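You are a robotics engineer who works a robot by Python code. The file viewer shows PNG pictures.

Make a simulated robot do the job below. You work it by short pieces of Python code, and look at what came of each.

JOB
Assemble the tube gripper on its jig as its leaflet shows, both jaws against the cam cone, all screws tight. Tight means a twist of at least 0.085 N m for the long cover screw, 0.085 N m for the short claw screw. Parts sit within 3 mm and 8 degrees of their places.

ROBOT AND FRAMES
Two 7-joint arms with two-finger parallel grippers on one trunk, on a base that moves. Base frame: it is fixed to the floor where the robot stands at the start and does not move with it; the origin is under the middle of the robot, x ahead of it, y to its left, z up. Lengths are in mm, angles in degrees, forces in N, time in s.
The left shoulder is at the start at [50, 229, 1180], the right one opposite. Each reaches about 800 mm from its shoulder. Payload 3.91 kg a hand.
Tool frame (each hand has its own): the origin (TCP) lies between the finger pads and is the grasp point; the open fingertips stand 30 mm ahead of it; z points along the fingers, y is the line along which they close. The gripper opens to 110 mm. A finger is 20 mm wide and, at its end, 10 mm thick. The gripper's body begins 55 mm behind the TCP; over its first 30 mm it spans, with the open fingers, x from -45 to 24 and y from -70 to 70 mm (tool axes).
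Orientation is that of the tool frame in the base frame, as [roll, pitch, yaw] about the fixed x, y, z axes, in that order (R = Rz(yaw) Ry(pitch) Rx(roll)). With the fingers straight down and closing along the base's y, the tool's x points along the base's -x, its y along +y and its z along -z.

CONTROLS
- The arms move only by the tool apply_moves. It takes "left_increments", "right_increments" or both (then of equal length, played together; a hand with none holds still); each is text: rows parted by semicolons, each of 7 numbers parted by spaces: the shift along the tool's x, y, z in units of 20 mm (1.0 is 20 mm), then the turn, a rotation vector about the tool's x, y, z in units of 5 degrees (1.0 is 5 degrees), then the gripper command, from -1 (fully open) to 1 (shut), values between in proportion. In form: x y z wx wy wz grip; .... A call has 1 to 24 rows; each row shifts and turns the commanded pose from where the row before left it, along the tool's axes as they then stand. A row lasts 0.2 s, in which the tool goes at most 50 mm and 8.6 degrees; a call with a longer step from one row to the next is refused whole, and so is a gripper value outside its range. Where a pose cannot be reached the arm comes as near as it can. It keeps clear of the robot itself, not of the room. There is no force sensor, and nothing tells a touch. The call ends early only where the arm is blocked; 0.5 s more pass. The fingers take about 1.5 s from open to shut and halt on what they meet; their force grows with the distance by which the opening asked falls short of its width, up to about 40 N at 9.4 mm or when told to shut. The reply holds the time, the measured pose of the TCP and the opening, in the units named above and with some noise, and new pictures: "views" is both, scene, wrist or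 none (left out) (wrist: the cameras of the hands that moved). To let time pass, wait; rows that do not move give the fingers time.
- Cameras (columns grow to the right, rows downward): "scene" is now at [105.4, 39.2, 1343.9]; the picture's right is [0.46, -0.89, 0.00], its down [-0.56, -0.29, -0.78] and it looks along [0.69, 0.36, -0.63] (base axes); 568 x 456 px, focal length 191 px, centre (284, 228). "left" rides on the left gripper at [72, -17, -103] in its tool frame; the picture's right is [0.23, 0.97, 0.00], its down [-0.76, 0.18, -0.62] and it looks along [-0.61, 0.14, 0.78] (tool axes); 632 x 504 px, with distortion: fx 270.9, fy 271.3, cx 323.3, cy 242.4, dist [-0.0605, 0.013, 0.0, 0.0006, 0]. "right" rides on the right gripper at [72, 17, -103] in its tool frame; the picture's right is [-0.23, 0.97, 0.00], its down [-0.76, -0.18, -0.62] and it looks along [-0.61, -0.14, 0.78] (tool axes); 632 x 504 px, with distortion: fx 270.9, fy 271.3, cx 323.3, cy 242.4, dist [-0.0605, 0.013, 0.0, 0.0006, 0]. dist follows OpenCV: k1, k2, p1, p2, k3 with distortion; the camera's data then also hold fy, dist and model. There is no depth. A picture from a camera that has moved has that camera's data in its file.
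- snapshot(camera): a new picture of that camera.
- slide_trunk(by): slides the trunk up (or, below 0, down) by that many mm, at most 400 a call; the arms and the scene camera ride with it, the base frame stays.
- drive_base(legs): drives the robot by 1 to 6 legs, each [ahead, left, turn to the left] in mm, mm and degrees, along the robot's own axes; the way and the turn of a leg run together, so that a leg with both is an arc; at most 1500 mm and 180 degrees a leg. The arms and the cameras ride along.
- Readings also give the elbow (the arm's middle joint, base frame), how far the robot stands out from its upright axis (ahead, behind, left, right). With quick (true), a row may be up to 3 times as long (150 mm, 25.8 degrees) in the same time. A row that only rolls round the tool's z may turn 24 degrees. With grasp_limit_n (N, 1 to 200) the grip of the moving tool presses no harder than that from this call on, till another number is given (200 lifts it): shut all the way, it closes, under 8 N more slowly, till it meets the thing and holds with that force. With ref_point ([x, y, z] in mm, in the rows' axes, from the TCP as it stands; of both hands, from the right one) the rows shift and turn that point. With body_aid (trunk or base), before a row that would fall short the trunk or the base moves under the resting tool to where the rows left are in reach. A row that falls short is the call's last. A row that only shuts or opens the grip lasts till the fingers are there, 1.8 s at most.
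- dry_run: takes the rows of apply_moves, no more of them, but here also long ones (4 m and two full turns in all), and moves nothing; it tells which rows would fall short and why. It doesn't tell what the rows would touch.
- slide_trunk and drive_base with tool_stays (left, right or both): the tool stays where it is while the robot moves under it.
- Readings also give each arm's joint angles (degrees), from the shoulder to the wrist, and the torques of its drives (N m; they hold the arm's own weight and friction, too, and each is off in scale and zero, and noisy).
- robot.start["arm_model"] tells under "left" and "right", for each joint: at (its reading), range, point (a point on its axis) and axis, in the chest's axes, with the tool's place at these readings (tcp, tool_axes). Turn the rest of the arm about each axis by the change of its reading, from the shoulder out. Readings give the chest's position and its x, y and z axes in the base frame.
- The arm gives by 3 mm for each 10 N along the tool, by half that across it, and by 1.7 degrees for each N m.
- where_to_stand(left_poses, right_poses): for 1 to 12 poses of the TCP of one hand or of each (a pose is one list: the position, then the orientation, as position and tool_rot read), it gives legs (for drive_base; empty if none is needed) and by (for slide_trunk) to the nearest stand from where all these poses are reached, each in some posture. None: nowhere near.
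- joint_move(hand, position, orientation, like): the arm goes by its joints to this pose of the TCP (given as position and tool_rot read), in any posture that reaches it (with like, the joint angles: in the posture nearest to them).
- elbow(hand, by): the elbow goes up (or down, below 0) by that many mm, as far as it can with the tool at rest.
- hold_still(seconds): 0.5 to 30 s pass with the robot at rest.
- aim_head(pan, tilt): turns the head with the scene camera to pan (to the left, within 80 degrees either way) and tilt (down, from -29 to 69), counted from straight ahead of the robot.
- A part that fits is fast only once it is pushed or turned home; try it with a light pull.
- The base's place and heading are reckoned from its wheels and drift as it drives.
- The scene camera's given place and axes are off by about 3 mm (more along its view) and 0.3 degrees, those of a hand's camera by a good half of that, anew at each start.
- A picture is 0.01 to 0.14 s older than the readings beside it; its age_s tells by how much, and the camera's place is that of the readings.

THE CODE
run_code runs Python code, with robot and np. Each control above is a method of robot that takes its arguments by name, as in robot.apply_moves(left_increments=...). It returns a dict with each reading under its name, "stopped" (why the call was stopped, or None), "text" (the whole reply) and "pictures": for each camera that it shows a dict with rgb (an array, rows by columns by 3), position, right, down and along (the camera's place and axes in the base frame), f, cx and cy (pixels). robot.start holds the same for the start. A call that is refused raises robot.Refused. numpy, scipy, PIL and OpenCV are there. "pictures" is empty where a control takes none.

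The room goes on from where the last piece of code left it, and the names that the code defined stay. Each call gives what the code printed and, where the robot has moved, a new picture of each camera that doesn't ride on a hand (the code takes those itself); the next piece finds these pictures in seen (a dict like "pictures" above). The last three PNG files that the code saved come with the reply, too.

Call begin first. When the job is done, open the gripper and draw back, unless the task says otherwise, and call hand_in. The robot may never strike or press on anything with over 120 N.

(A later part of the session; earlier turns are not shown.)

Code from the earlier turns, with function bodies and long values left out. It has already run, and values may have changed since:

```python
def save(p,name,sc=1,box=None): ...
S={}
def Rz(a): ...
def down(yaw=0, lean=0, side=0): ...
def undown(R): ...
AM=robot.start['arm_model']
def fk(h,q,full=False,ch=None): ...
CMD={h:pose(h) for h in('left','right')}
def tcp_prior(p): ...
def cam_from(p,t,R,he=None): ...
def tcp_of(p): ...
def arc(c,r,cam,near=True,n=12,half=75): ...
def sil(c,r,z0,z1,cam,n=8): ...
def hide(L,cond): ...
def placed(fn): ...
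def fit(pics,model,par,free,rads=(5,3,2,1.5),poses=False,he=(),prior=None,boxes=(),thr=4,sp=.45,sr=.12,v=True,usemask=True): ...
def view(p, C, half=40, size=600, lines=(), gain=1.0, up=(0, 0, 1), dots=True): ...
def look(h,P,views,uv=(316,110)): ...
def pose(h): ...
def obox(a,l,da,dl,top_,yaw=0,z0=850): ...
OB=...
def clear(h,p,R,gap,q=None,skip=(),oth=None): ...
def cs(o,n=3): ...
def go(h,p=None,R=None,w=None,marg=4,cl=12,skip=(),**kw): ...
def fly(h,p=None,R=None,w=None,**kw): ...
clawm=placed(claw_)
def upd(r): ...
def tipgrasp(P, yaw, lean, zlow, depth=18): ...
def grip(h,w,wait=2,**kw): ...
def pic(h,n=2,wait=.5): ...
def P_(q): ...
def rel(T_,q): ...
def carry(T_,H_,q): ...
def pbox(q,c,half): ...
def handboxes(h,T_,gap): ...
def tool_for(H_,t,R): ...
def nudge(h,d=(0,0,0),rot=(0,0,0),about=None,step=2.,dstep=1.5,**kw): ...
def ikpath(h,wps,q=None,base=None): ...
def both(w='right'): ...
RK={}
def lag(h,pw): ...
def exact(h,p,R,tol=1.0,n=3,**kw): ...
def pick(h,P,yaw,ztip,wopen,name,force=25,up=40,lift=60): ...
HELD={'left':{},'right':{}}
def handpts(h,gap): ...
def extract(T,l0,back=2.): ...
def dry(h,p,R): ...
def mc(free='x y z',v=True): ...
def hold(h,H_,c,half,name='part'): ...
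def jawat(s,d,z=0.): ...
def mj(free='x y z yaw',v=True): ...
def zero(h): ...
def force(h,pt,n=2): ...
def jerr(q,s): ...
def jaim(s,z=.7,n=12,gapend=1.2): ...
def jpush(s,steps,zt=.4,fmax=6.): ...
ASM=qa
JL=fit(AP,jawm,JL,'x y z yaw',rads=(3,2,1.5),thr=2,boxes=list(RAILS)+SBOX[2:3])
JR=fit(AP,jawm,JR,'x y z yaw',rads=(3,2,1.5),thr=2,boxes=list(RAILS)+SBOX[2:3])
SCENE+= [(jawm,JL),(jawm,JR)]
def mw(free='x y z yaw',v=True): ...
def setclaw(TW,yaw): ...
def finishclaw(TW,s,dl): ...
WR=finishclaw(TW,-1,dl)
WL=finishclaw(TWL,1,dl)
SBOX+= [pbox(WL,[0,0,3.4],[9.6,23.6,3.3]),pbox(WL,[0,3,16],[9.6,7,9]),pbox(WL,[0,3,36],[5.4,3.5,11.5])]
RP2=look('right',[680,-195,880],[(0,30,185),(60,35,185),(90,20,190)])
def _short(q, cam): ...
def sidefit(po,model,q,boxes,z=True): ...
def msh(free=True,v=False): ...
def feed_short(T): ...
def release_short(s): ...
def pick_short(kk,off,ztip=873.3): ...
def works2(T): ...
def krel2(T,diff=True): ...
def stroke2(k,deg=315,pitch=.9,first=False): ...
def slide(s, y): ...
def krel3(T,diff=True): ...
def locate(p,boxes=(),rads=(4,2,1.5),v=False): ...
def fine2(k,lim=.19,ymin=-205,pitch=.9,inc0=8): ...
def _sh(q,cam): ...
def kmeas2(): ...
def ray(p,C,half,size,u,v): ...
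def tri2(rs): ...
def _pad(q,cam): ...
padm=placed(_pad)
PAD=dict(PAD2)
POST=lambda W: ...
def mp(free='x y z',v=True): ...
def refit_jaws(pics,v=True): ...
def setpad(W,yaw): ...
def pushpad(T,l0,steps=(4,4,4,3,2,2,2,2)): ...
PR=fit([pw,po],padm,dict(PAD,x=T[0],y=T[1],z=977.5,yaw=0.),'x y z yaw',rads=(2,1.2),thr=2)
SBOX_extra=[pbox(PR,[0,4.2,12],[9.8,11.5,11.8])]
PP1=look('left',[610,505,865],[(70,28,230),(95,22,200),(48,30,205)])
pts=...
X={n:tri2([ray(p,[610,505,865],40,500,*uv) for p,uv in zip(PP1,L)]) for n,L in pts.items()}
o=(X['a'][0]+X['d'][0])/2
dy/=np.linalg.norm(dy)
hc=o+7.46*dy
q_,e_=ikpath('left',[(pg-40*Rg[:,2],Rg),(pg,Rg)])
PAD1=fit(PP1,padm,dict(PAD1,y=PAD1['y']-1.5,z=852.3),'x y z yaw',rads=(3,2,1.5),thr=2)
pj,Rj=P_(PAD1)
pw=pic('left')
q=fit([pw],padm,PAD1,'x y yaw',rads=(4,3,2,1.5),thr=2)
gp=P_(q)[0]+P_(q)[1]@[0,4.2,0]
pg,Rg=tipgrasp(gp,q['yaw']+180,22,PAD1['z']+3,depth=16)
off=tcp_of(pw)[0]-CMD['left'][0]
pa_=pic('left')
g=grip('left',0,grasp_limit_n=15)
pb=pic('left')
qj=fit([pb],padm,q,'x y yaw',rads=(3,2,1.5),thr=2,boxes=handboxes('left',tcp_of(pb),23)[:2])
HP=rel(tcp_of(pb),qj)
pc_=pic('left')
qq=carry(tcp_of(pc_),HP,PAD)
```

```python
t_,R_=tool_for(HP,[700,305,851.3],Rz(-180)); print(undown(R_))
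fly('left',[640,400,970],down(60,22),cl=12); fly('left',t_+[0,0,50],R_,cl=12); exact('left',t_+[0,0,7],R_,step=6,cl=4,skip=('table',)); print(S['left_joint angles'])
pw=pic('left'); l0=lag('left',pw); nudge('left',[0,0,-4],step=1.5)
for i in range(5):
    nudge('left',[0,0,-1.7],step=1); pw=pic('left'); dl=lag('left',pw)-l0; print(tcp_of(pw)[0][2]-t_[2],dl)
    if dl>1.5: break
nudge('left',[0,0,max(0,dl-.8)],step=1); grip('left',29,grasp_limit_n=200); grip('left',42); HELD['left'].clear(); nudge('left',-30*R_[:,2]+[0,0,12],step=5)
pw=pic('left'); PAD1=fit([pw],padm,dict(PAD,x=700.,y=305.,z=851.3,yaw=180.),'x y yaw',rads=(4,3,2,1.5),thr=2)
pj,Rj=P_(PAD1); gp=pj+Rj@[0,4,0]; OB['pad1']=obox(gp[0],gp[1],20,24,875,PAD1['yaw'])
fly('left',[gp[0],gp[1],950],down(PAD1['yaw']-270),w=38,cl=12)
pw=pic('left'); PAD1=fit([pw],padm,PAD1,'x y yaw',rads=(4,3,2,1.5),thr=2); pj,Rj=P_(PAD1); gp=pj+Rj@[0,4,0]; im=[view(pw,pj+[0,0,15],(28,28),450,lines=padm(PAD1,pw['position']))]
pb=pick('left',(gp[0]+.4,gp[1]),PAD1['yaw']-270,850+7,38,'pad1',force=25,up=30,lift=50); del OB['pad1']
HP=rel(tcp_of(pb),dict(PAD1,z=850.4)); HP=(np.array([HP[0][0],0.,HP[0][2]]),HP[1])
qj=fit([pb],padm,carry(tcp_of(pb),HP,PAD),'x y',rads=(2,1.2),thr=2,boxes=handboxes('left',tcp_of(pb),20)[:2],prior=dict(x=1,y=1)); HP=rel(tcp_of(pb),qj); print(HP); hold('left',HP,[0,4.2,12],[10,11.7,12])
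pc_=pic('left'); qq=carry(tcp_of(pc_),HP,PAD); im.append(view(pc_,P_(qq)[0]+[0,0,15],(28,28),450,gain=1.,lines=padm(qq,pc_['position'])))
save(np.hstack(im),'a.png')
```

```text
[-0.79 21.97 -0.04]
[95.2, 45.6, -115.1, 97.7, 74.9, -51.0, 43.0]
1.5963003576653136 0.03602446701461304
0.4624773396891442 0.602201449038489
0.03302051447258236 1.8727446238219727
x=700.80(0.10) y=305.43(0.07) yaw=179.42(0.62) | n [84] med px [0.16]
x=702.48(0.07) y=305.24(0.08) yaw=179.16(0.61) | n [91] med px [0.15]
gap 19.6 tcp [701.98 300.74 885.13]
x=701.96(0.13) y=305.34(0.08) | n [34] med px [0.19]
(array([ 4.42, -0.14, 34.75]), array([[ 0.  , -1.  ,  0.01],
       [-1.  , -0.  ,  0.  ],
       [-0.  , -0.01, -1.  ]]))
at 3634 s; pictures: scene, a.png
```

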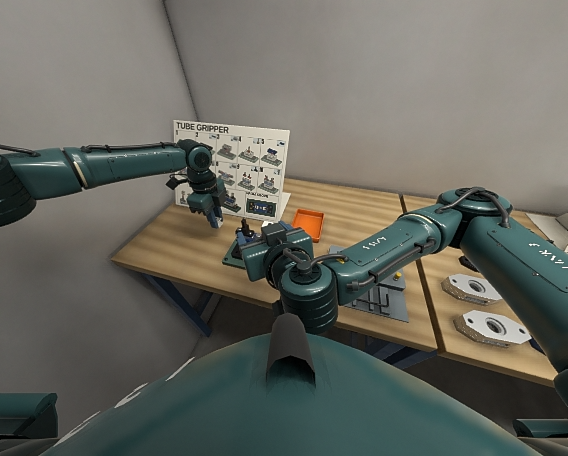

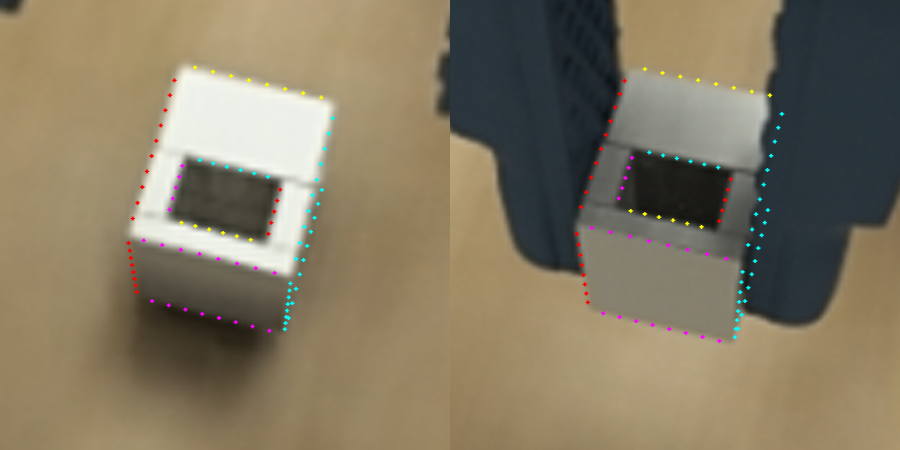

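```python
SBOX_fix=SBOX_extra
OB['postL']=obox(650,175,20,18,1000)
t_,R_=tool_for(HP,POST(WL)+[0,0,10],Rz(180))
fly('left',[690,270,1060],R_,cl=10); fly('left',t_+[0,15,12],R_,cl=8); fly('left',t_,R_,cl=4,step=5); print(S['left_joint angles'])
pw,po=both('left'); locate(po,handboxes('left',tcp_of(pw),20)); refit_jaws([po])
q,pw,po=mp(); print(POST(WL))
save(np.hstack([view(p,POST(WL)+[0,0,0],(35,35),700,gain=1.4,lines=padm(q,p['position'])+clawm(WL,p['position'])) for p in (pw,po)]),'a.png')
```

```text
[104.5, 28.9, -97.3, 96.5, 102.4, -88.9, -38.5]
y=177.95(0.18) | n [109] med px [0.3]
y=104.49(0.17) | n [81] med px [0.49]
x 649.19 y 172.36 z 1008.79 yaw -179.80 rx 0.11 ry -0.11 | fit-carried [ 0.1 -0.3 -0.6] | tcp-cmd [-0.5 -2.2 -0.4]
[649.7  174.98 999.8 ]
at 3642 s; pictures: scene, a.png
```

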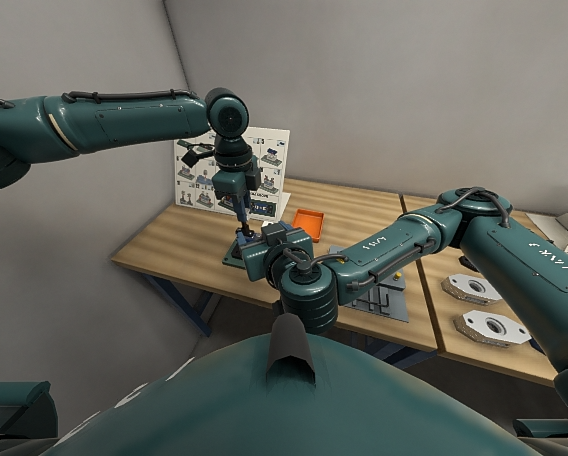

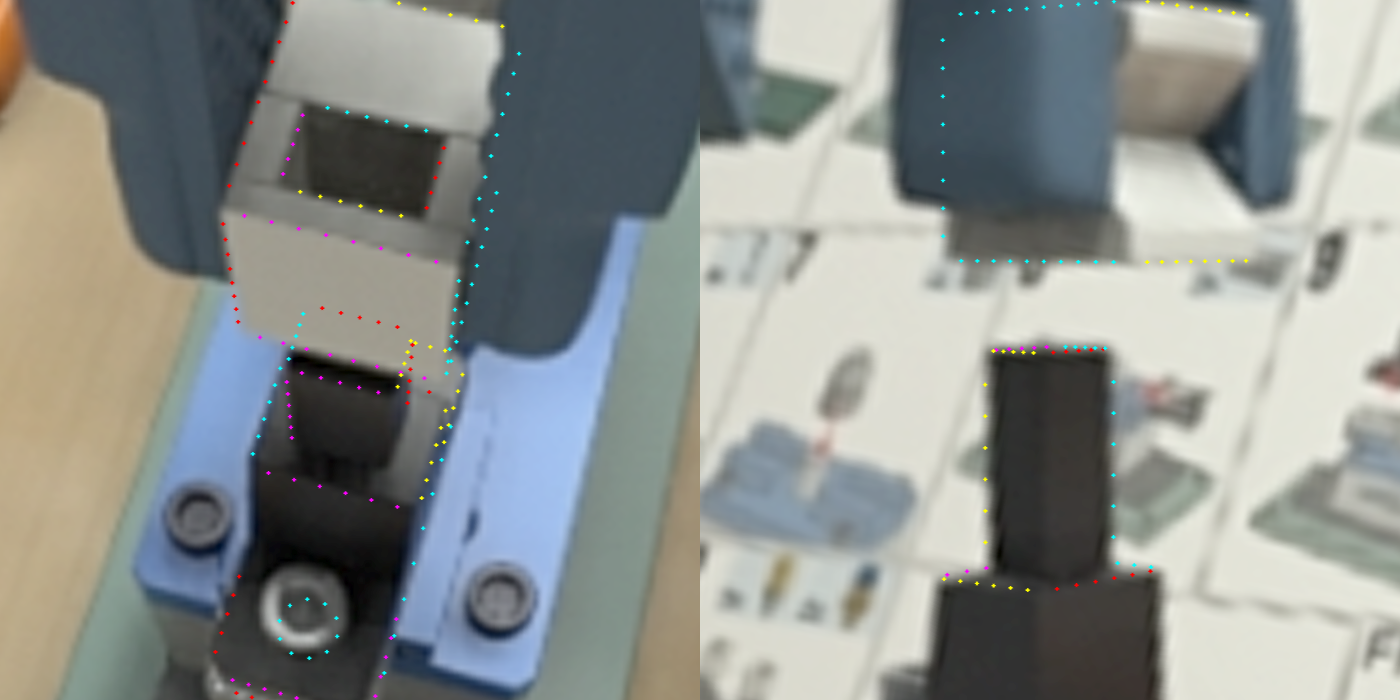

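```python
HP=rel(tcp_of(pw),q)
q,l0,dl,T=setpad(WL,180.)
```

```text
aim [-0.6 -2.5  9. ] y0.2 [-1.  -1.3  5. ] y0.2 [-0.4  0.4  3.5] y-0.3 [-0.2 -0.5  2.6] y-0.3 [-0.1 -0.6  2.4] y0.1 [0.6 0.3 0.2] y0.1 [-0.  -0.9  1.8] y0.0 [1.3 0.6 0.5] y0.0 [0.2 0.8 2. ] y0.1 [-0.6  0.4  0.8] y0.1 [0.2 0.6 0.8] y0.1 [-0.2 -0.2  0.2] y0.0
[ 0.11 -0.18 -1.36] lag 0.5 [-0.2  0.3]
[-0.57 -1.36 -2.02] lag 2.0 [0.3 0.8]
[-0.82 -1.63 -6.25] lag 0.6 [0.4 0.1]
at 3662 s; pictures: scene, a.png
```

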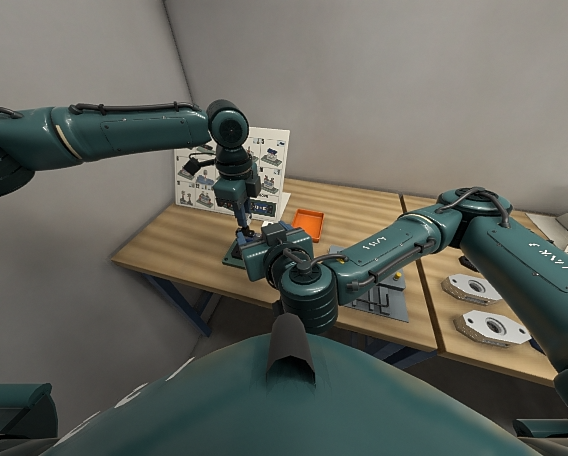

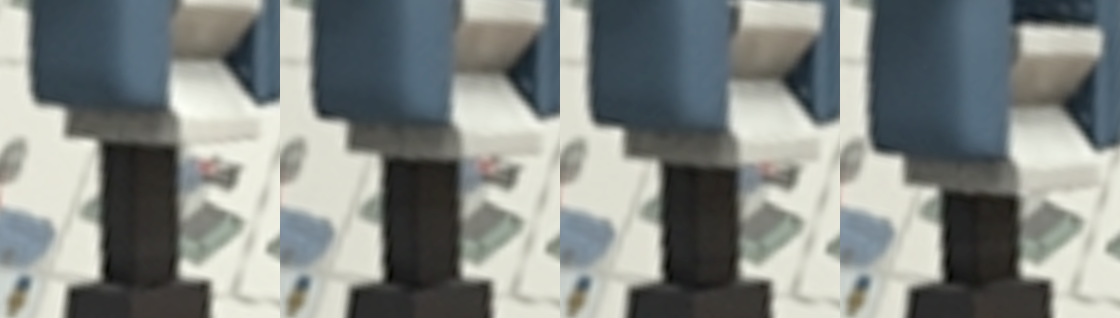

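```python
q,dl=pushpad(T,l0)
```

```text
[ -0.49  -1.21 -10.93] lag -0.2 [ 0.2 -0.1] in hand [ 4.1 -0.1 35.3]
[ -0.03  -1.6  -13.84] lag 1.0 [-0.3  0. ] in hand [ 4.1 -0.1 35.4]
[ -0.77  -1.53 -17.55] lag 1.4 [0.5 0.5] in hand [ 4.1 -0.1 35.5]
[  0.02  -1.52 -21.9 ] lag 0.3 [-0.5  0. ] in hand [ 4.1 -0.1 35.8]
[ -0.16  -1.59 -22.08] lag 2.1 [-0.6 -0.6] in hand [ 4.1 -0.1 35.8]
[ -0.21  -1.61 -22.17] lag 4.0 [-0.5  0.5] in hand [ 4.1 -0.1 35.8]
at 3674 s; pictures: scene, a.png
```

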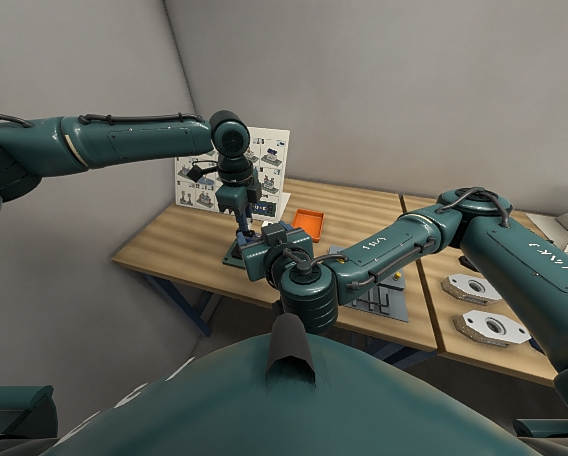

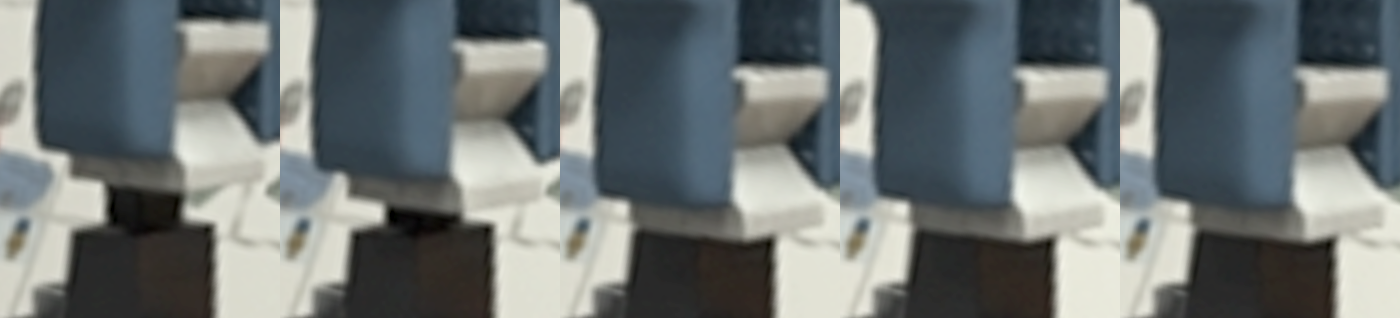

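```python
nudge('left',[0,0,dl-.3],step=1.5)
for i in range(6):
    nudge('left',[0,-1.2,0],step=1); F=force('left',HP[0]); print(F.round(1),pose('left')[0].round(1))
    if F[1]>2: break
grip('left',26,grasp_limit_n=200); grip('left',36); HELD['left'].clear(); nudge('left',[0,0,25],step=4); nudge('left',[0,0,25],step=8)
OB['postL']=obox(650,167,21,28,1002)
pw,po=both('left'); slide(1,190.); locate(po,handboxes('left',tcp_of(pw),36)); refit_jaws([po]); locate(pw); locate(po,handboxes('left',tcp_of(pw),36)); refit_jaws([pw,po])
print(jerr(JL,1),jerr(JR,-1))
save(np.hstack([view(p,[650,138,965],(70,55),750,gain=1.3) for p in (pw,po)]),'a.png')
```

```text
[-0.7  1.7] [ 648.9  169.5 1013. ]
[-0.4  1. ] [ 649.4  166.4 1012.6]
[-0.4  2.2] [ 648.2  166.9 1012.5]
y=174.16(0.23) | n [90] med px [0.33]
y=104.91(0.15) | n [81] med px [0.36]
y=173.91(0.09) | n [102, 91] med px [0.5  0.35]
y=104.42(0.12) | n [87, 83] med px [0.45 0.54]
(array([ -0.5 , -36.68,   0.2 ]), array([0.  , 0.  , 0.13])) (array([  0.04, -38.  ,   0.2 ]), array([ 0.  ,  0.  , -0.16]))
at 3684 s; pictures: scene, a.png
```

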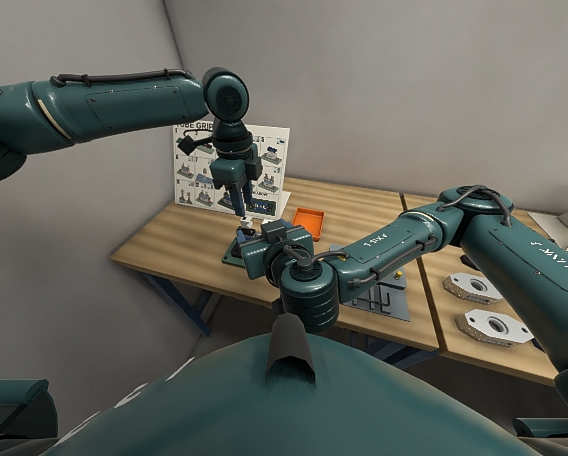

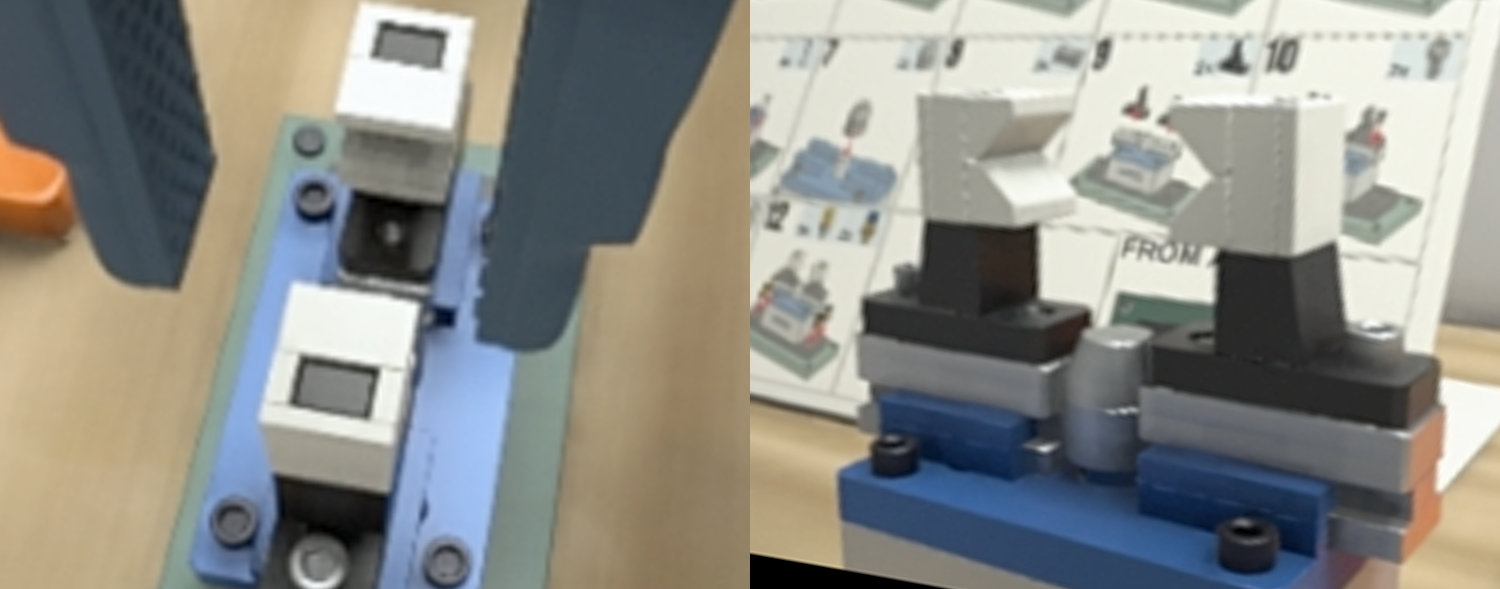

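```python
PLp=dict(PAD,x=POST(WL)[0],y=POST(WL)[1],z=977.6,yaw=180.); PR.update(y=POST(WR)[1])
SBOX+= [pbox(PR,[0,4.2,12],[9.8,11.5,11.8]),pbox(PLp,[0,4.2,12],[9.8,11.5,11.8])]
def _cy(q,cam):
    o=np.zeros(3); H=q['H']
    out=[arc(np.array([0,0,H-.3]),q['rt']-.2,cam,cam[2]<H,12,85)]+sil(o,q['rt'],H-q['ht'],H-1.2,cam,5)+sil(o,q['rb'],q['b0'],q['b1'],cam,5)
    out+=[hide(arc(np.array([0,0,H]),q['rt']-.6,cam,True,9,60),cam[2]<H+30)]
    out+=[hide(l,not q['stem']) for l in sil(o,q['rs'],-q['Ls']+1,-1,cam,6)+[arc(np.array([0,0,-q['Ls']+.2]),q['rs']-.4,cam,cam[2]>-q['Ls'],7,60)]]
    return out
cym=placed(_cy)
FIT0=dict(x=0,y=0,z=869.7,yaw=0.,H=21.,rt=6.3,ht=4.,rb=5.7,b0=7.,b1=15.,rs=3.5,Ls=8.,stem=0)
SIL0=dict(x=0,y=0,z=869.7,yaw=0.,H=24.5,rt=6.2,ht=9.,rb=6.2,b0=6.,b1=14.,rs=3.5,Ls=8.,stem=0)
PT={}
for kk,m0 in (('f1',FIT0),('f2',FIT0),('y1',SIL0),('y2',SIL0)):
    PT[kk]=fit(RP2,cym,dict(m0,x=RK[kk][0],y=RK[kk][1]),'x y H rt rb',rads=(3,2,1.2),thr=2)
save(np.hstack([view(p,[685,-195,880],(55,50),700,gain=1.2,lines=sum([cym(q_,p['position']) for q_ in PT.values()],[])) for p in RP2]),'a.png')
PH_={(sx,sy):P_(SCENE[1][1])[0]+P_(SCENE[1][1])[1]@[sx*14.96,sy*70.05,0] for sx in(-1,1) for sy in(-1,1)}; print(PH_)
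OB['stack']=obox(650,138,60,97,942); OB['jawL']=obox(650,173.5,20,51,959); OB['jawR']=obox(650,103.5,20,51,959); OB['boss']=obox(650,138,58,170,879.5)
OB['clawL']=obox(650,171,20,17,978); OB['clawR']=obox(650,106.5,20,17,978); OB['scrR']=obox(650,88.5,10,10,965); OB['scrL']=obox(650,189,10,10,965); OB['postR']=obox(650,111.5,21,24,1002); OB['postL']=obox(650,166.5,21,24,1002)
for lean in (25,32,40):
    for sx in (-1,1):
        pg,Rg=tipgrasp(PH_[sx,-1],90,lean,879+9,depth=20); q_,e_=ikpath('right',[(np.array([660,0,1000.]),down(70,30)),(pg,Rg)]); print('R',lean,sx,q_.round(),cs(clear('right',pg,Rg,20,q_),3))
        pg,Rg=tipgrasp(PH_[sx,1],-90,lean,879+10,depth=20); q_,e_=ikpath('left',[(pg,Rg)]); print('L',lean,sx,q_.round(),cs(clear('left',pg,Rg,20,q_),3))
    for kk in ('y1','y2'):
        pg,Rg=tipgrasp(RK[kk],-90,lean,880,depth=20); q_,e_=ikpath('left',[(np.array([690,0,1050.]),Rg),(pg+[0,0,40],Rg),(pg,Rg)]); print('  L',kk,q_.round(),round(e_),dry('left',pg,Rg)[:90],cs(clear('left',pg,Rg,20,q_,('fit','sil')),2))
```

```text
x=668.23(0.11) y=-151.15(0.34) H=21.69(0.32) rt=6.81(0.09) rb=6.27(0.11) | n [41, 37] med px [0.28 0.21]
x=668.20(0.11) y=-188.78(0.25) H=21.83(0.31) rt=6.81(0.08) rb=6.40(0.13) | n [41, 40] med px [0.36 0.36]
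x=717.39(0.21) y=-226.87(0.19) H=23.73(0.32) rt=6.22(0.10) rb=5.80(0.09) | n [41, 38] med px [0.47 0.35]
x=668.20(0.09) y=-226.64(0.17) H=24.11(0.26) rt=6.17(0.08) rb=5.83(0.09) | n [39, 37] med px [0.39 0.42]
{(-1, -1): array([634.78,  68.07, 878.96]), (-1, 1): array([636.05, 208.17, 878.96]), (1, -1): array([664.7 ,  67.8 , 878.96]), (1, 1): array([665.97, 207.89, 878.96])}
R 25 -1 [  87.   31. -100.  110.   81.  -55.    7.] fing-jawR -3, fing-scrR 2, fing-stack 8
L 25 -1 [ 83.  46. -94.  96. 106. -69. -61.] fing-jawL -4, fing-scrL 1, fing-stack 8
R 25 1 [  87.   31. -100.  104.   85.  -55.   -0.] fing-jawR -3, fing-scrR 2, fing-stack 8
L 25 1 [ 83.  41. -93.  88. 108. -70. -64.] fing-jawL -4, fing-scrL 1, fing-stack 8
  L y1 [ 80. -23. -94.  34. 102. -65. -44.] -1 left hand would fall short: row 7 (row 7: the arm would meet the other arm; short by 60.0  fing-rack 10, fing-table 30
  L y2 [ 82. -23. -98.  54. 100. -60. -31.] -1 left hand would fall short: row 7 (row 7: the arm would meet the other arm; short by 19.0  fing-rack 10, fing-keyst 12
R 32 -1 [  85.   35. -100.  113.   78.  -48.    6.] fing-jawR -4, fing-scrR 2, fing-stack 8
L 32 -1 [ 80.  48. -91.  93. 112. -67. -67.] fing-jawL -5, fing-scrL 0, fing-stack 8
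R 32 1 [ 85.  35. -99. 107.  83. -48.  -2.] fing-jawR -4, fing-scrR 2, fing-stack 8
L 32 1 [ 80.  43. -90.  85. 113. -69. -70.] fing-jawL -5, fing-scrL 0, fing-stack 8
  L y1 [ 78. -23. -93.  38. 105. -60. -47.] -1 left hand would fall short: row 7 (row 7: the arm would meet the other arm; short by 27.0  fing-rack 10, fing-table 30
  L y2 [ 80. -20. -97.  59. 101. -54. -32.] 3 OK fing-rack 10, fing-keyst 12
R 40 -1 [  82.   39. -100.  115.   75.  -39.    4.] fing-jawR -4, fing-scrR 1, fing-stack 7
L 40 -1 [ 76.  49. -88.  90. 120. -67. -75.] fing-jawL -5, fing-scrL 0, fing-stack 8
R 40 1 [ 82.  39. -99. 109.  82. -39.  -5.] fing-jawR -4, fing-scrR 2, fing-stack 8
L 40 1 [ 76.  44. -87.  82. 120. -69. -77.] fing-jawL -5, fing-scrL -0, fing-stack 7
  L y1 [ 76. -23. -91.  43. 107. -54. -51.] 0 left hand would fall short: row 7 (row 7: the arm would meet the other arm; short by 19.0  fing-rack 10, fing-table 30
  L y2 [ 77. -15. -95.  63. 102. -48. -36.] 8 OK fing-rack 10, fing-keyst 12
at 3684 s; pictures: scene, a.png
```

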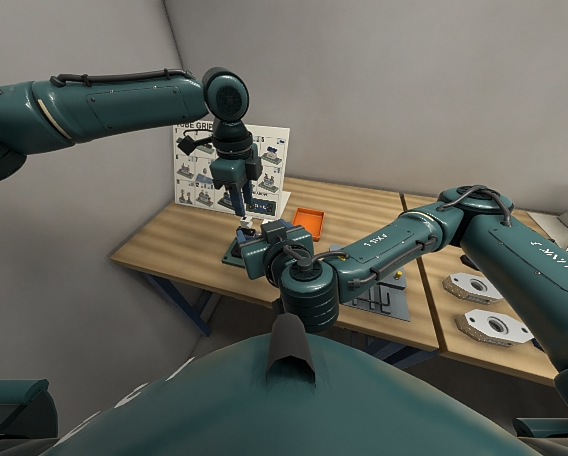

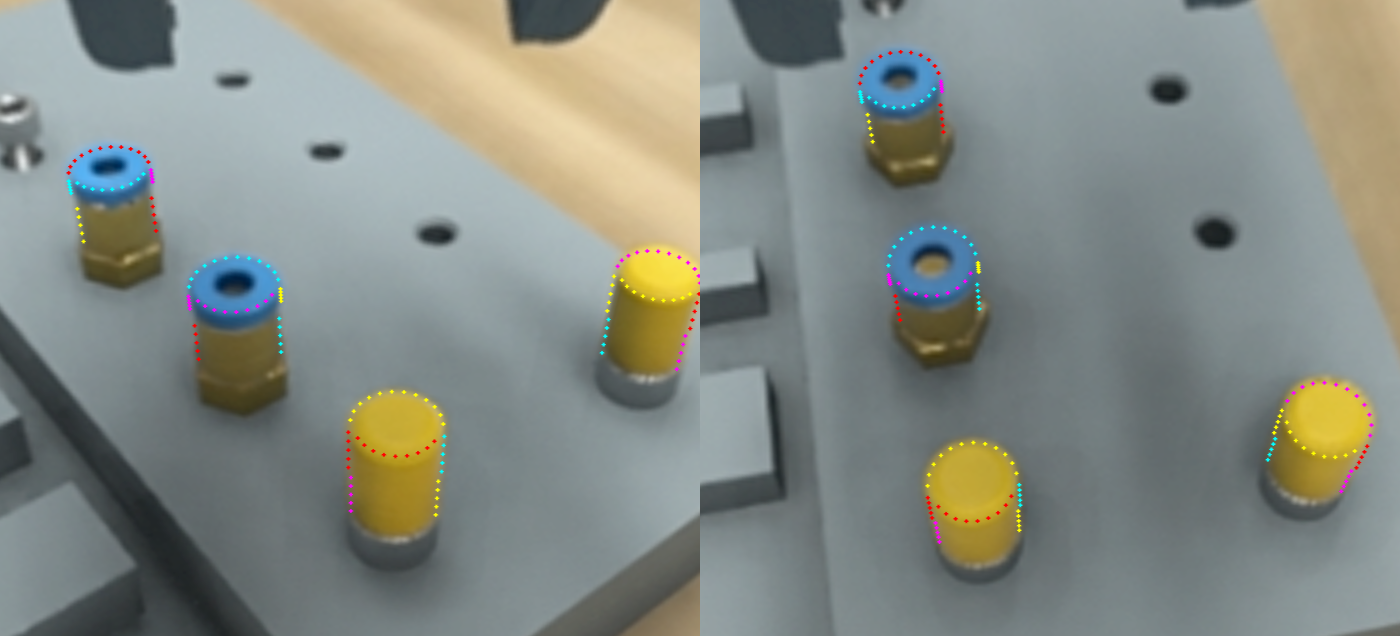

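```python
import inspect
import os,glob
print(sorted([(f,int(os.path.getmtime(f))%100000) for f in glob.glob('*.png')],key=lambda x:x[1]))
print(os.getcwd())
pw,po=both('left')
save(pw,'a.png',1.5); save(po,'b.png',1.5)
sc=robot.snapshot(camera='scene'); save(sc['pictures']['scene']['rgb'],'c.png',2)
for k,v in handpts('right',20).items(): print(k,v.min(0).round(1),v.max(0).round(1),len(v))
```

```text
[('l.png', 15203), ('r.png', 15206), ('s.png', 15206), ('c.png', 21410), ('b.png', 38452), ('a.png', 39040)]
/workdir/runs/start0
fing [-10.  -24.9 -55. ] [10.  24.9 30. ] 672
body [ -45.  -55. -108.] [ 24.  55. -55.] 462
neck [ -38.  -38. -155.] [  38.   38. -115.] 100
cam [  32.5   -5.3 -186.3] [111.4  43.6 -88.8] 170
at 3685 s; pictures: scene, a.png, b.png, c.png
```

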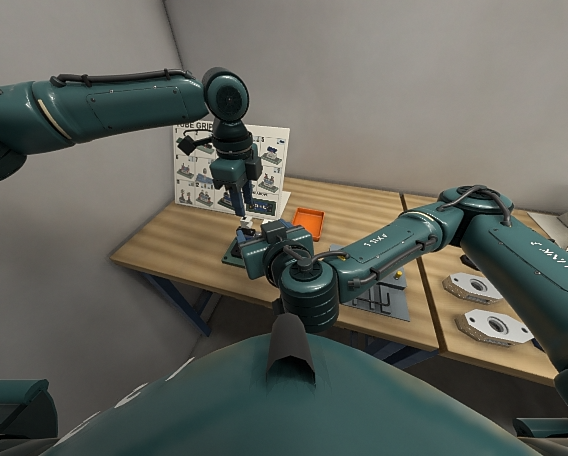

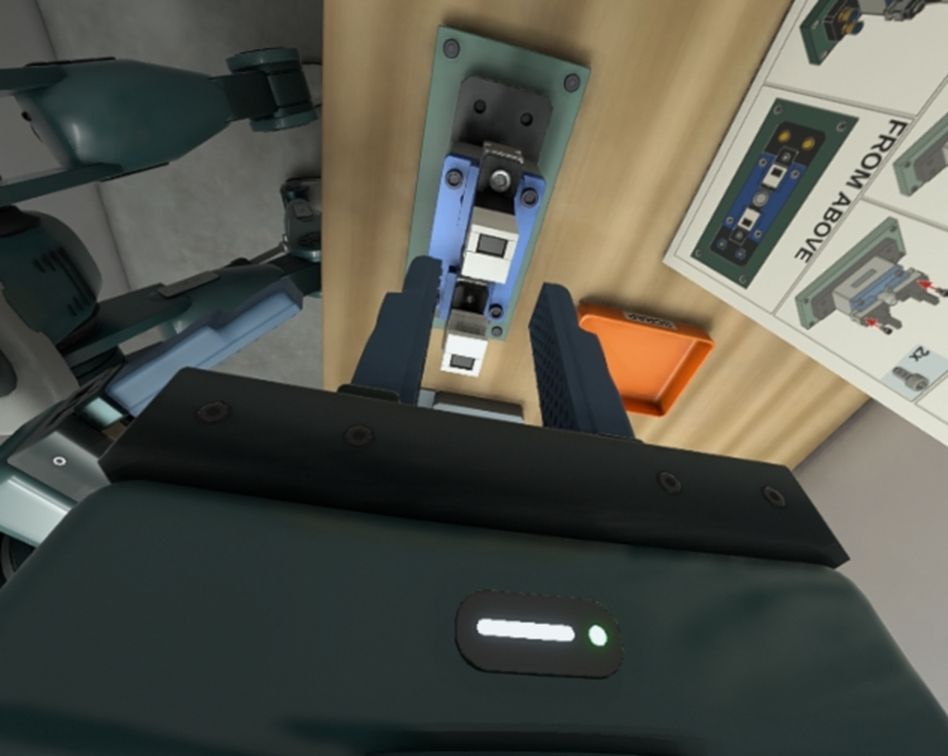

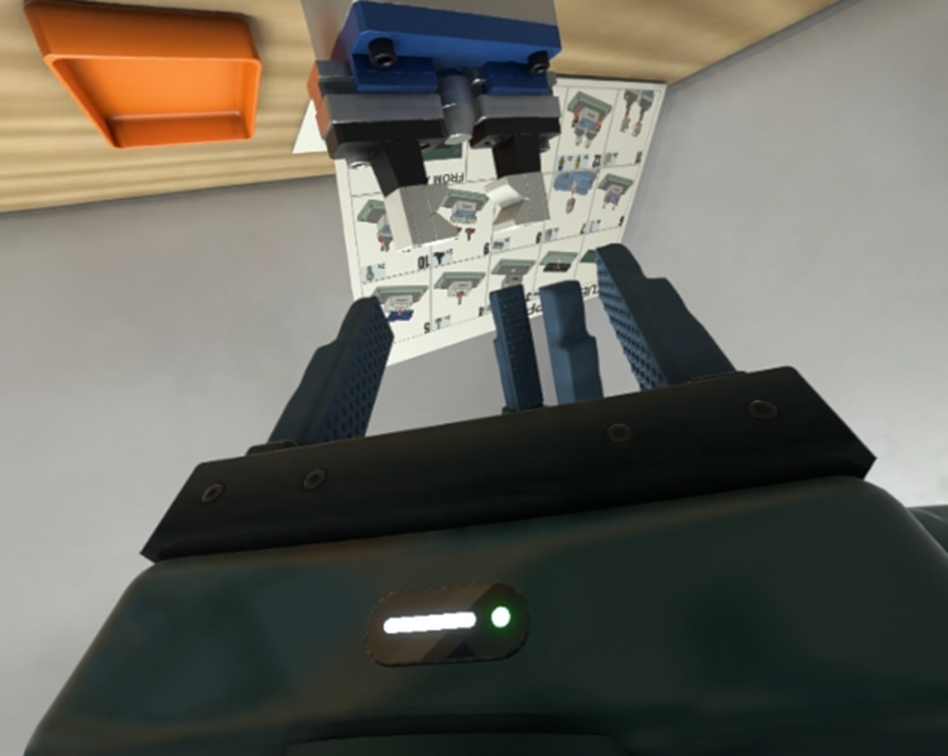

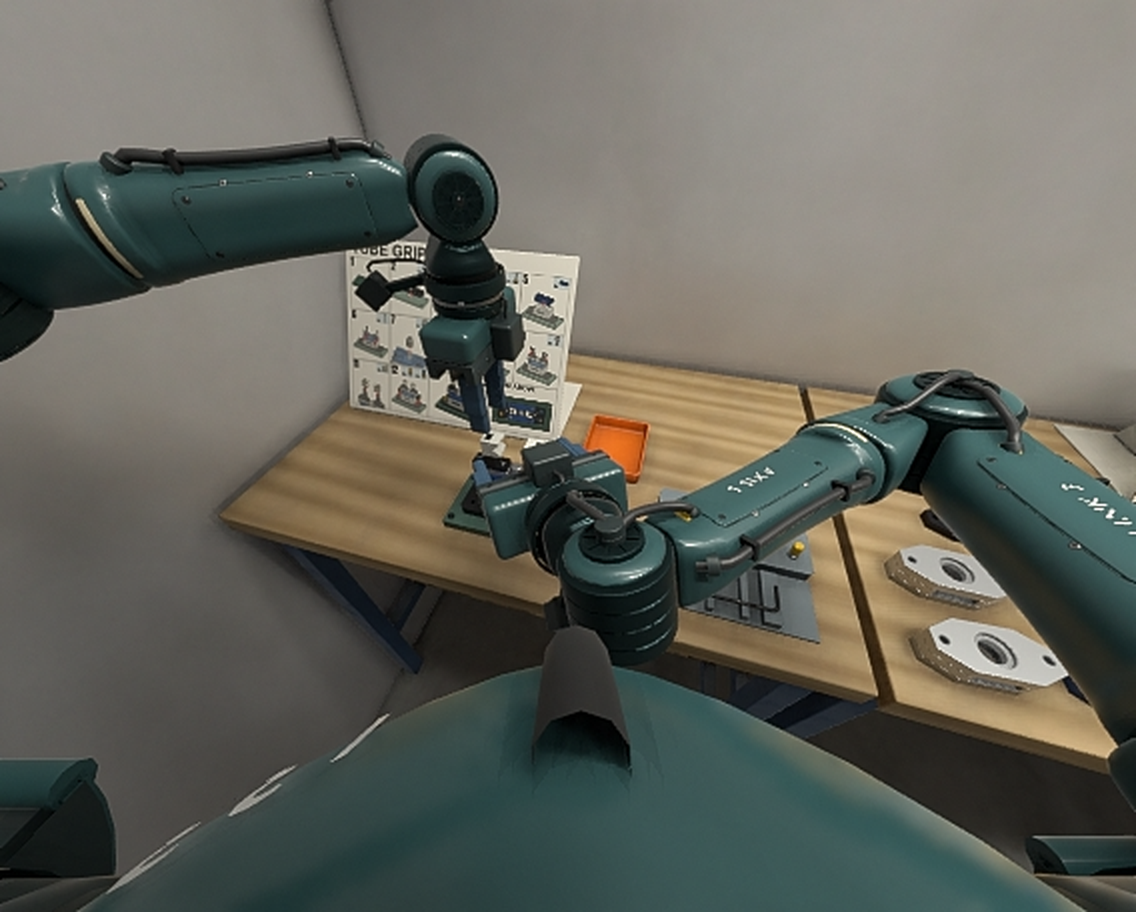

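```python
I3=np.eye(3)
def setbox(n,c,half): OB[n]=(np.array(c,float),I3.copy(),np.array(half,float))
print(type(OB['jawL']))
setbox('jawL',(650,173.5,943.5),(10,25.5,15.5)); setbox('jawR',(650,103.5,943.5),(10,25.5,15.5))
setbox('scrL',(650,189,947),(5,5,18)); setbox('scrR',(650,88.5,947),(5,5,18))
print({k:round(float(v),1) for k,v in ASM.items()})
for lean in (22,26,30,34):
    for k,h,yaw in (((-1,-1),'right',90),((1,-1),'right',90),((-1,1),'left',-90),((1,1),'left',-90)):
        p,R=tipgrasp(PH_[k],yaw,lean,879+4,20); q=ikpath(h,[(p,R)])[0]
        print(lean,k,p.round(1),np.round(q),cs(clear(h,p,R,20,q),3))
fly('right',(605,70,1055),down(48,52)); fly('right',(660,-20,1045),down(58,45))
print(S['right_joint angles'])
```

```text
<class 'tuple'>
{'x': 650.4, 'y': 138.0, 'z': 866.3, 'yaw': -0.4, 'rx': 0.0, 'ry': 0.0}
22 (-1, -1) [634.8  60.6 914.6] [  95.   27. -109.  108.   86.  -51.    8.] fing-boss 4, fing-stack 8, fing-jawR 11
22 (1, -1) [664.7  60.3 914.6] [  95.   27. -109.  103.   91.  -50.    0.] fing-boss 4, fing-stack 9, fing-jawR 11
22 (-1, 1) [636.1 215.7 914.6] [ 84.  45. -95.  96. 104. -69. -58.] fing-boss 4, fing-stack 9, fing-jawL 10
22 (1, 1) [666.  215.4 914.6] [ 84.  40. -94.  88. 105. -70. -62.] fing-boss 4, fing-stack 8, fing-jawL 10
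26 (-1, -1) [634.8  59.3 914.3] [  97.   29. -112.  110.   85.  -44.    8.] fing-boss 4, fing-stack 8, fing-jawR 13
26 (1, -1) [664.7  59.  914.3] [  97.   29. -113.  104.   91.  -44.   -0.] fing-boss 4, fing-stack 8, fing-jawR 13
26 (-1, 1) [636.1 216.9 914.3] [ 82.  46. -94.  95. 107. -68. -62.] fing-boss 4, fing-stack 8, fing-jawL 12
26 (1, 1) [666.  216.7 914.3] [ 82.  41. -93.  87. 108. -70. -65.] fing-boss 4, fing-stack 8, fing-jawL 12
30 (-1, -1) [634.8  58.1 914. ] [  99.   30. -116.  112.   84.  -37.    9.] fing-boss 4, fing-stack 8, fing-jawR 14
30 (1, -1) [664.7  57.8 914. ] [  99.   30. -117.  106.   92.  -36.   -1.] fing-boss 4, fing-stack 8, fing-jig 14
30 (-1, 1) [636.1 218.2 914. ] [ 80.  47. -92.  94. 110. -67. -66.] fing-boss 4, fing-stack 8, fing-jawL 14
30 (1, 1) [666.  217.9 914. ] [ 80.  42. -91.  86. 111. -69. -68.] fing-boss 4, fing-stack 8, fing-jawL 13
34 (-1, -1) [634.8  56.9 913.5] [ 102.   30. -122.  113.   84.  -29.   10.] fing-boss 4, fing-stack 8, fing-jig 14
34 (1, -1) [664.7  56.6 913.5] [ 103.   30. -123.  107.   95.  -27.   -2.] fing-boss 4, fing-stack 8, fing-jig 14
34 (-1, 1) [636.1 219.3 913.5] [ 78.  48. -90.  92. 114. -67. -69.] fing-boss 4, fing-stack 8, fing-jig 14
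34 (1, 1) [666.  219.1 913.5] [ 79.  43. -90.  84. 115. -69. -72.] fing-boss 4, fing-stack 8, fing-jig 14
[86.1, 54.1, -81.4, 134.1, 62.3, -60.5, 44.4]
at 3687 s; pictures: scene
```

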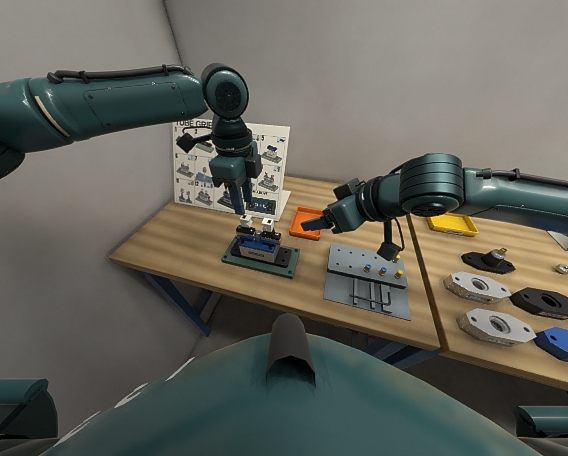

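```python
LN=25
for k in PT:
    for h,yaw,ln in (('right',90,25),('left',-90,25),('left',-90,35)):
        p,R=tipgrasp((PT[k]['x'],PT[k]['y']),yaw,ln,869.7+4,20); q=ikpath(h,[(p,R)])[0]; pf=fk(h,q)[0]
        print(k,h,ln,p.round(1),np.round(q),'err %.1f'%np.linalg.norm(pf-p),cs(clear(h,p,R,30,q,('fit','sil')),3))
print(AM['left']['range'],AM['right']['range'])
p,R=tipgrasp((PT['f1']['x'],PT['f1']['y']),90,LN,869.7+4,20)
fly('right',(668,-120,1030),down(75,35),w=34)
fly('right',p+[0,0,50],R,step=20)
pr=pic('right'); locate(pr,v=True); save(pr,'a.png',1.5)
print(S['right_joint angles'])
```

```text
f1 right 25 [ 668.2 -159.6  905.1] [ 78.  71. -93. 120.  92. -57. -29.] err 0.0 fing-rack 4, fing-keyst 5, fing-table 24
f1 left 25 [ 668.2 -142.7  905.1] [ 82. -10. -96.  70.  96. -61. -29.] err 0.0 fing-rack 4, fing-keyst 5, fing-table 24
f1 left 35 [ 668.2 -139.7  904. ] [ 78.  -4. -93.  74.  98. -54. -33.] err 0.0 fing-rack 4, fing-keyst 5, fing-table 24
f2 right 25 [ 668.2 -197.2  905.1] [ 77.  78. -92. 120.  95. -58. -37.] err 0.0 fing-rack 4, fing-keyst 5, cam-other 18
f2 left 25 [ 668.2 -180.3  905.1] [ 82. -17. -96.  63.  96. -61. -29.] err 0.0 fing-rack 4, fing-keyst 5, fing-table 24
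f2 left 35 [ 668.2 -177.3  904. ] [ 78. -11. -94.  68.  97. -54. -33.] err 0.0 fing-rack 4, fing-keyst 5, fing-table 24
y1 right 25 [ 717.4 -235.3  905.1] [ 77.  77. -91. 108. 102. -61. -50.] err 0.0 fing-rack 4, cam-other 13, fing-table 24
y1 left 25 [ 717.4 -218.4  905.1] [ 80. -23. -93.  33. 100. -65. -45.] err 99.3 fing-rack 4, fing-table 24, body-fit 50
y1 left 35 [ 717.4 -215.4  904. ] [ 76. -23. -90.  39. 103. -59. -48.] err 34.1 fing-rack 4, fing-table 24, body-fit 40
y2 right 25 [ 668.2 -235.1  905.1] [ 77.  83. -92. 119.  99. -59. -45.] err 0.0 fing-rack 4, fing-keyst 5, cam-other 13
y2 left 25 [ 668.2 -218.2  905.1] [ 81. -23. -96.  54.  97. -62. -31.] err 15.3 fing-rack 4, fing-keyst 5, fing-table 24
y2 left 35 [ 668.2 -215.2  904. ] [ 77. -18. -94.  60.  97. -54. -33.] err 0.0 fing-rack 4, fing-keyst 5, fing-table 24
[[-66.0, 170.0], [-23.0, 147.0], [-147.0, 147.0], [2.0, 144.0], [-164.0, 164.0], [-115.0, 115.0], [-172.0, 172.0]] [[-66.0, 170.0], [-23.0, 147.0], [-147.0, 147.0], [2.0, 144.0], [-164.0, 164.0], [-115.0, 115.0], [-172.0, 172.0]]
located right n 37 vs reading [ 0.25 -0.24 -0.46] [-0.15 -0.03 -0.07]
[79.1, 72.6, -85.2, 122.3, 95.9, -64.3, -27.8]
at 3692 s; pictures: scene, a.png
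```

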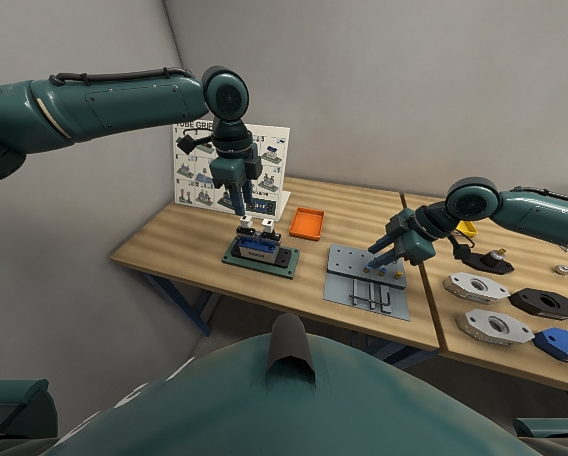

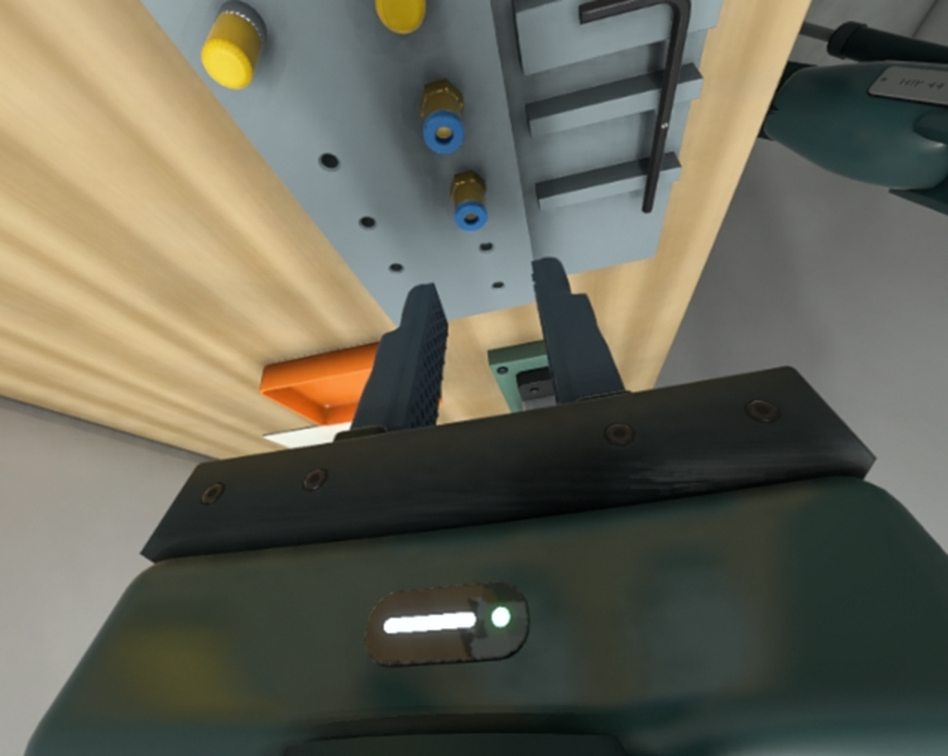

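```python
ims=[]
for k in ('f1','f2','y1'):
    q=PT[k]; C=np.array([q['x'],q['y'],q['z']+11])
    ims.append(np.array(view(pr,C,half=22,size=440,lines=cym(q,pr['position']))))
ims2=[]
for k in ('f1','f2','y1'):
    q=PT[k]; C=np.array([q['x'],q['y'],q['z']+11])
    ims2.append(np.array(view(pr,C,half=22,size=440)))
save(np.vstack([np.hstack(ims),np.hstack(ims2)]),'a.png')
print(pr['position'])
L=cym(PT['f1'],pr['position']); print(type(L),len(L),type(L[0]),np.shape(L[0]))
```

```text
[ 650.25 -269.97 1019.06]
<class 'list'> 9 <class 'numpy.ndarray'> (12, 3)
at 3692 s; pictures: a.png
```

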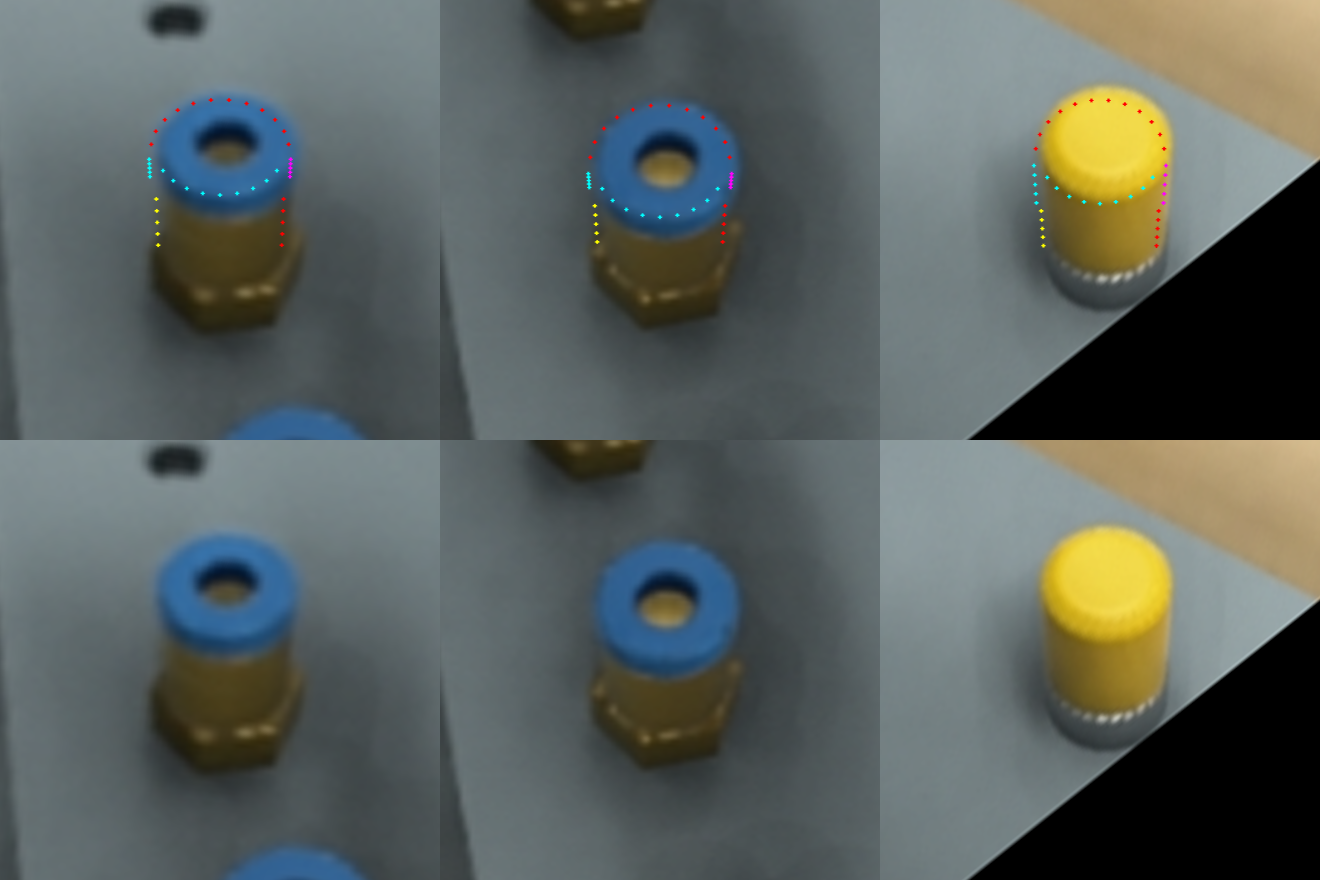

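```python
for k in ('f1','f2','y1'):
    PT[k],w=sidefit(pr,cym,PT[k],[],z=False); print(k,w)
PT['y2']['x']+=.7
q=PT['f1']; pg,Rg=tipgrasp((q['x'],q['y']),90,LN,869.7+4.5,20)
exact('right',pg+[0,0,22],Rg,w=30,step=8,cl=4,skip=('fit',))
go('right',pg+[0,0,2],Rg,step=4,cl=2,skip=('fit','keyst')); upd(robot.hold_still(seconds=.5))
pr=pic('right'); locate(pr,handboxes('right',tcp_of(pr),30)+[pbox(q,(0,0,11),(8,8,11))],v=True)
print(tcp_of(pr)[0]-pg, undown(tcp_of(pr)[1]))
C=np.array([q['x'],q['y'],q['z']+11])
save(np.hstack([np.array(view(pr,C,half=35,size=600,lines=cym(q,pr['position']))),np.array(view(pr,C,half=35,size=600))]),'a.png')
```

```text
f1 {'s': np.float64(-0.6984320361665395), 'dz': 0.0}
f2 {'s': np.float64(-0.7155222317376378), 'dz': 0.0}
y1 {'s': np.float64(-0.7579419346996087), 'dz': 0.0}
located right n 0 vs reading [ 0. -0.  0.] [ 0. -0. -0.]
[1.19 0.6  1.66] [90.01 24.84  0.04]
at 3698 s; pictures: scene, a.png
```

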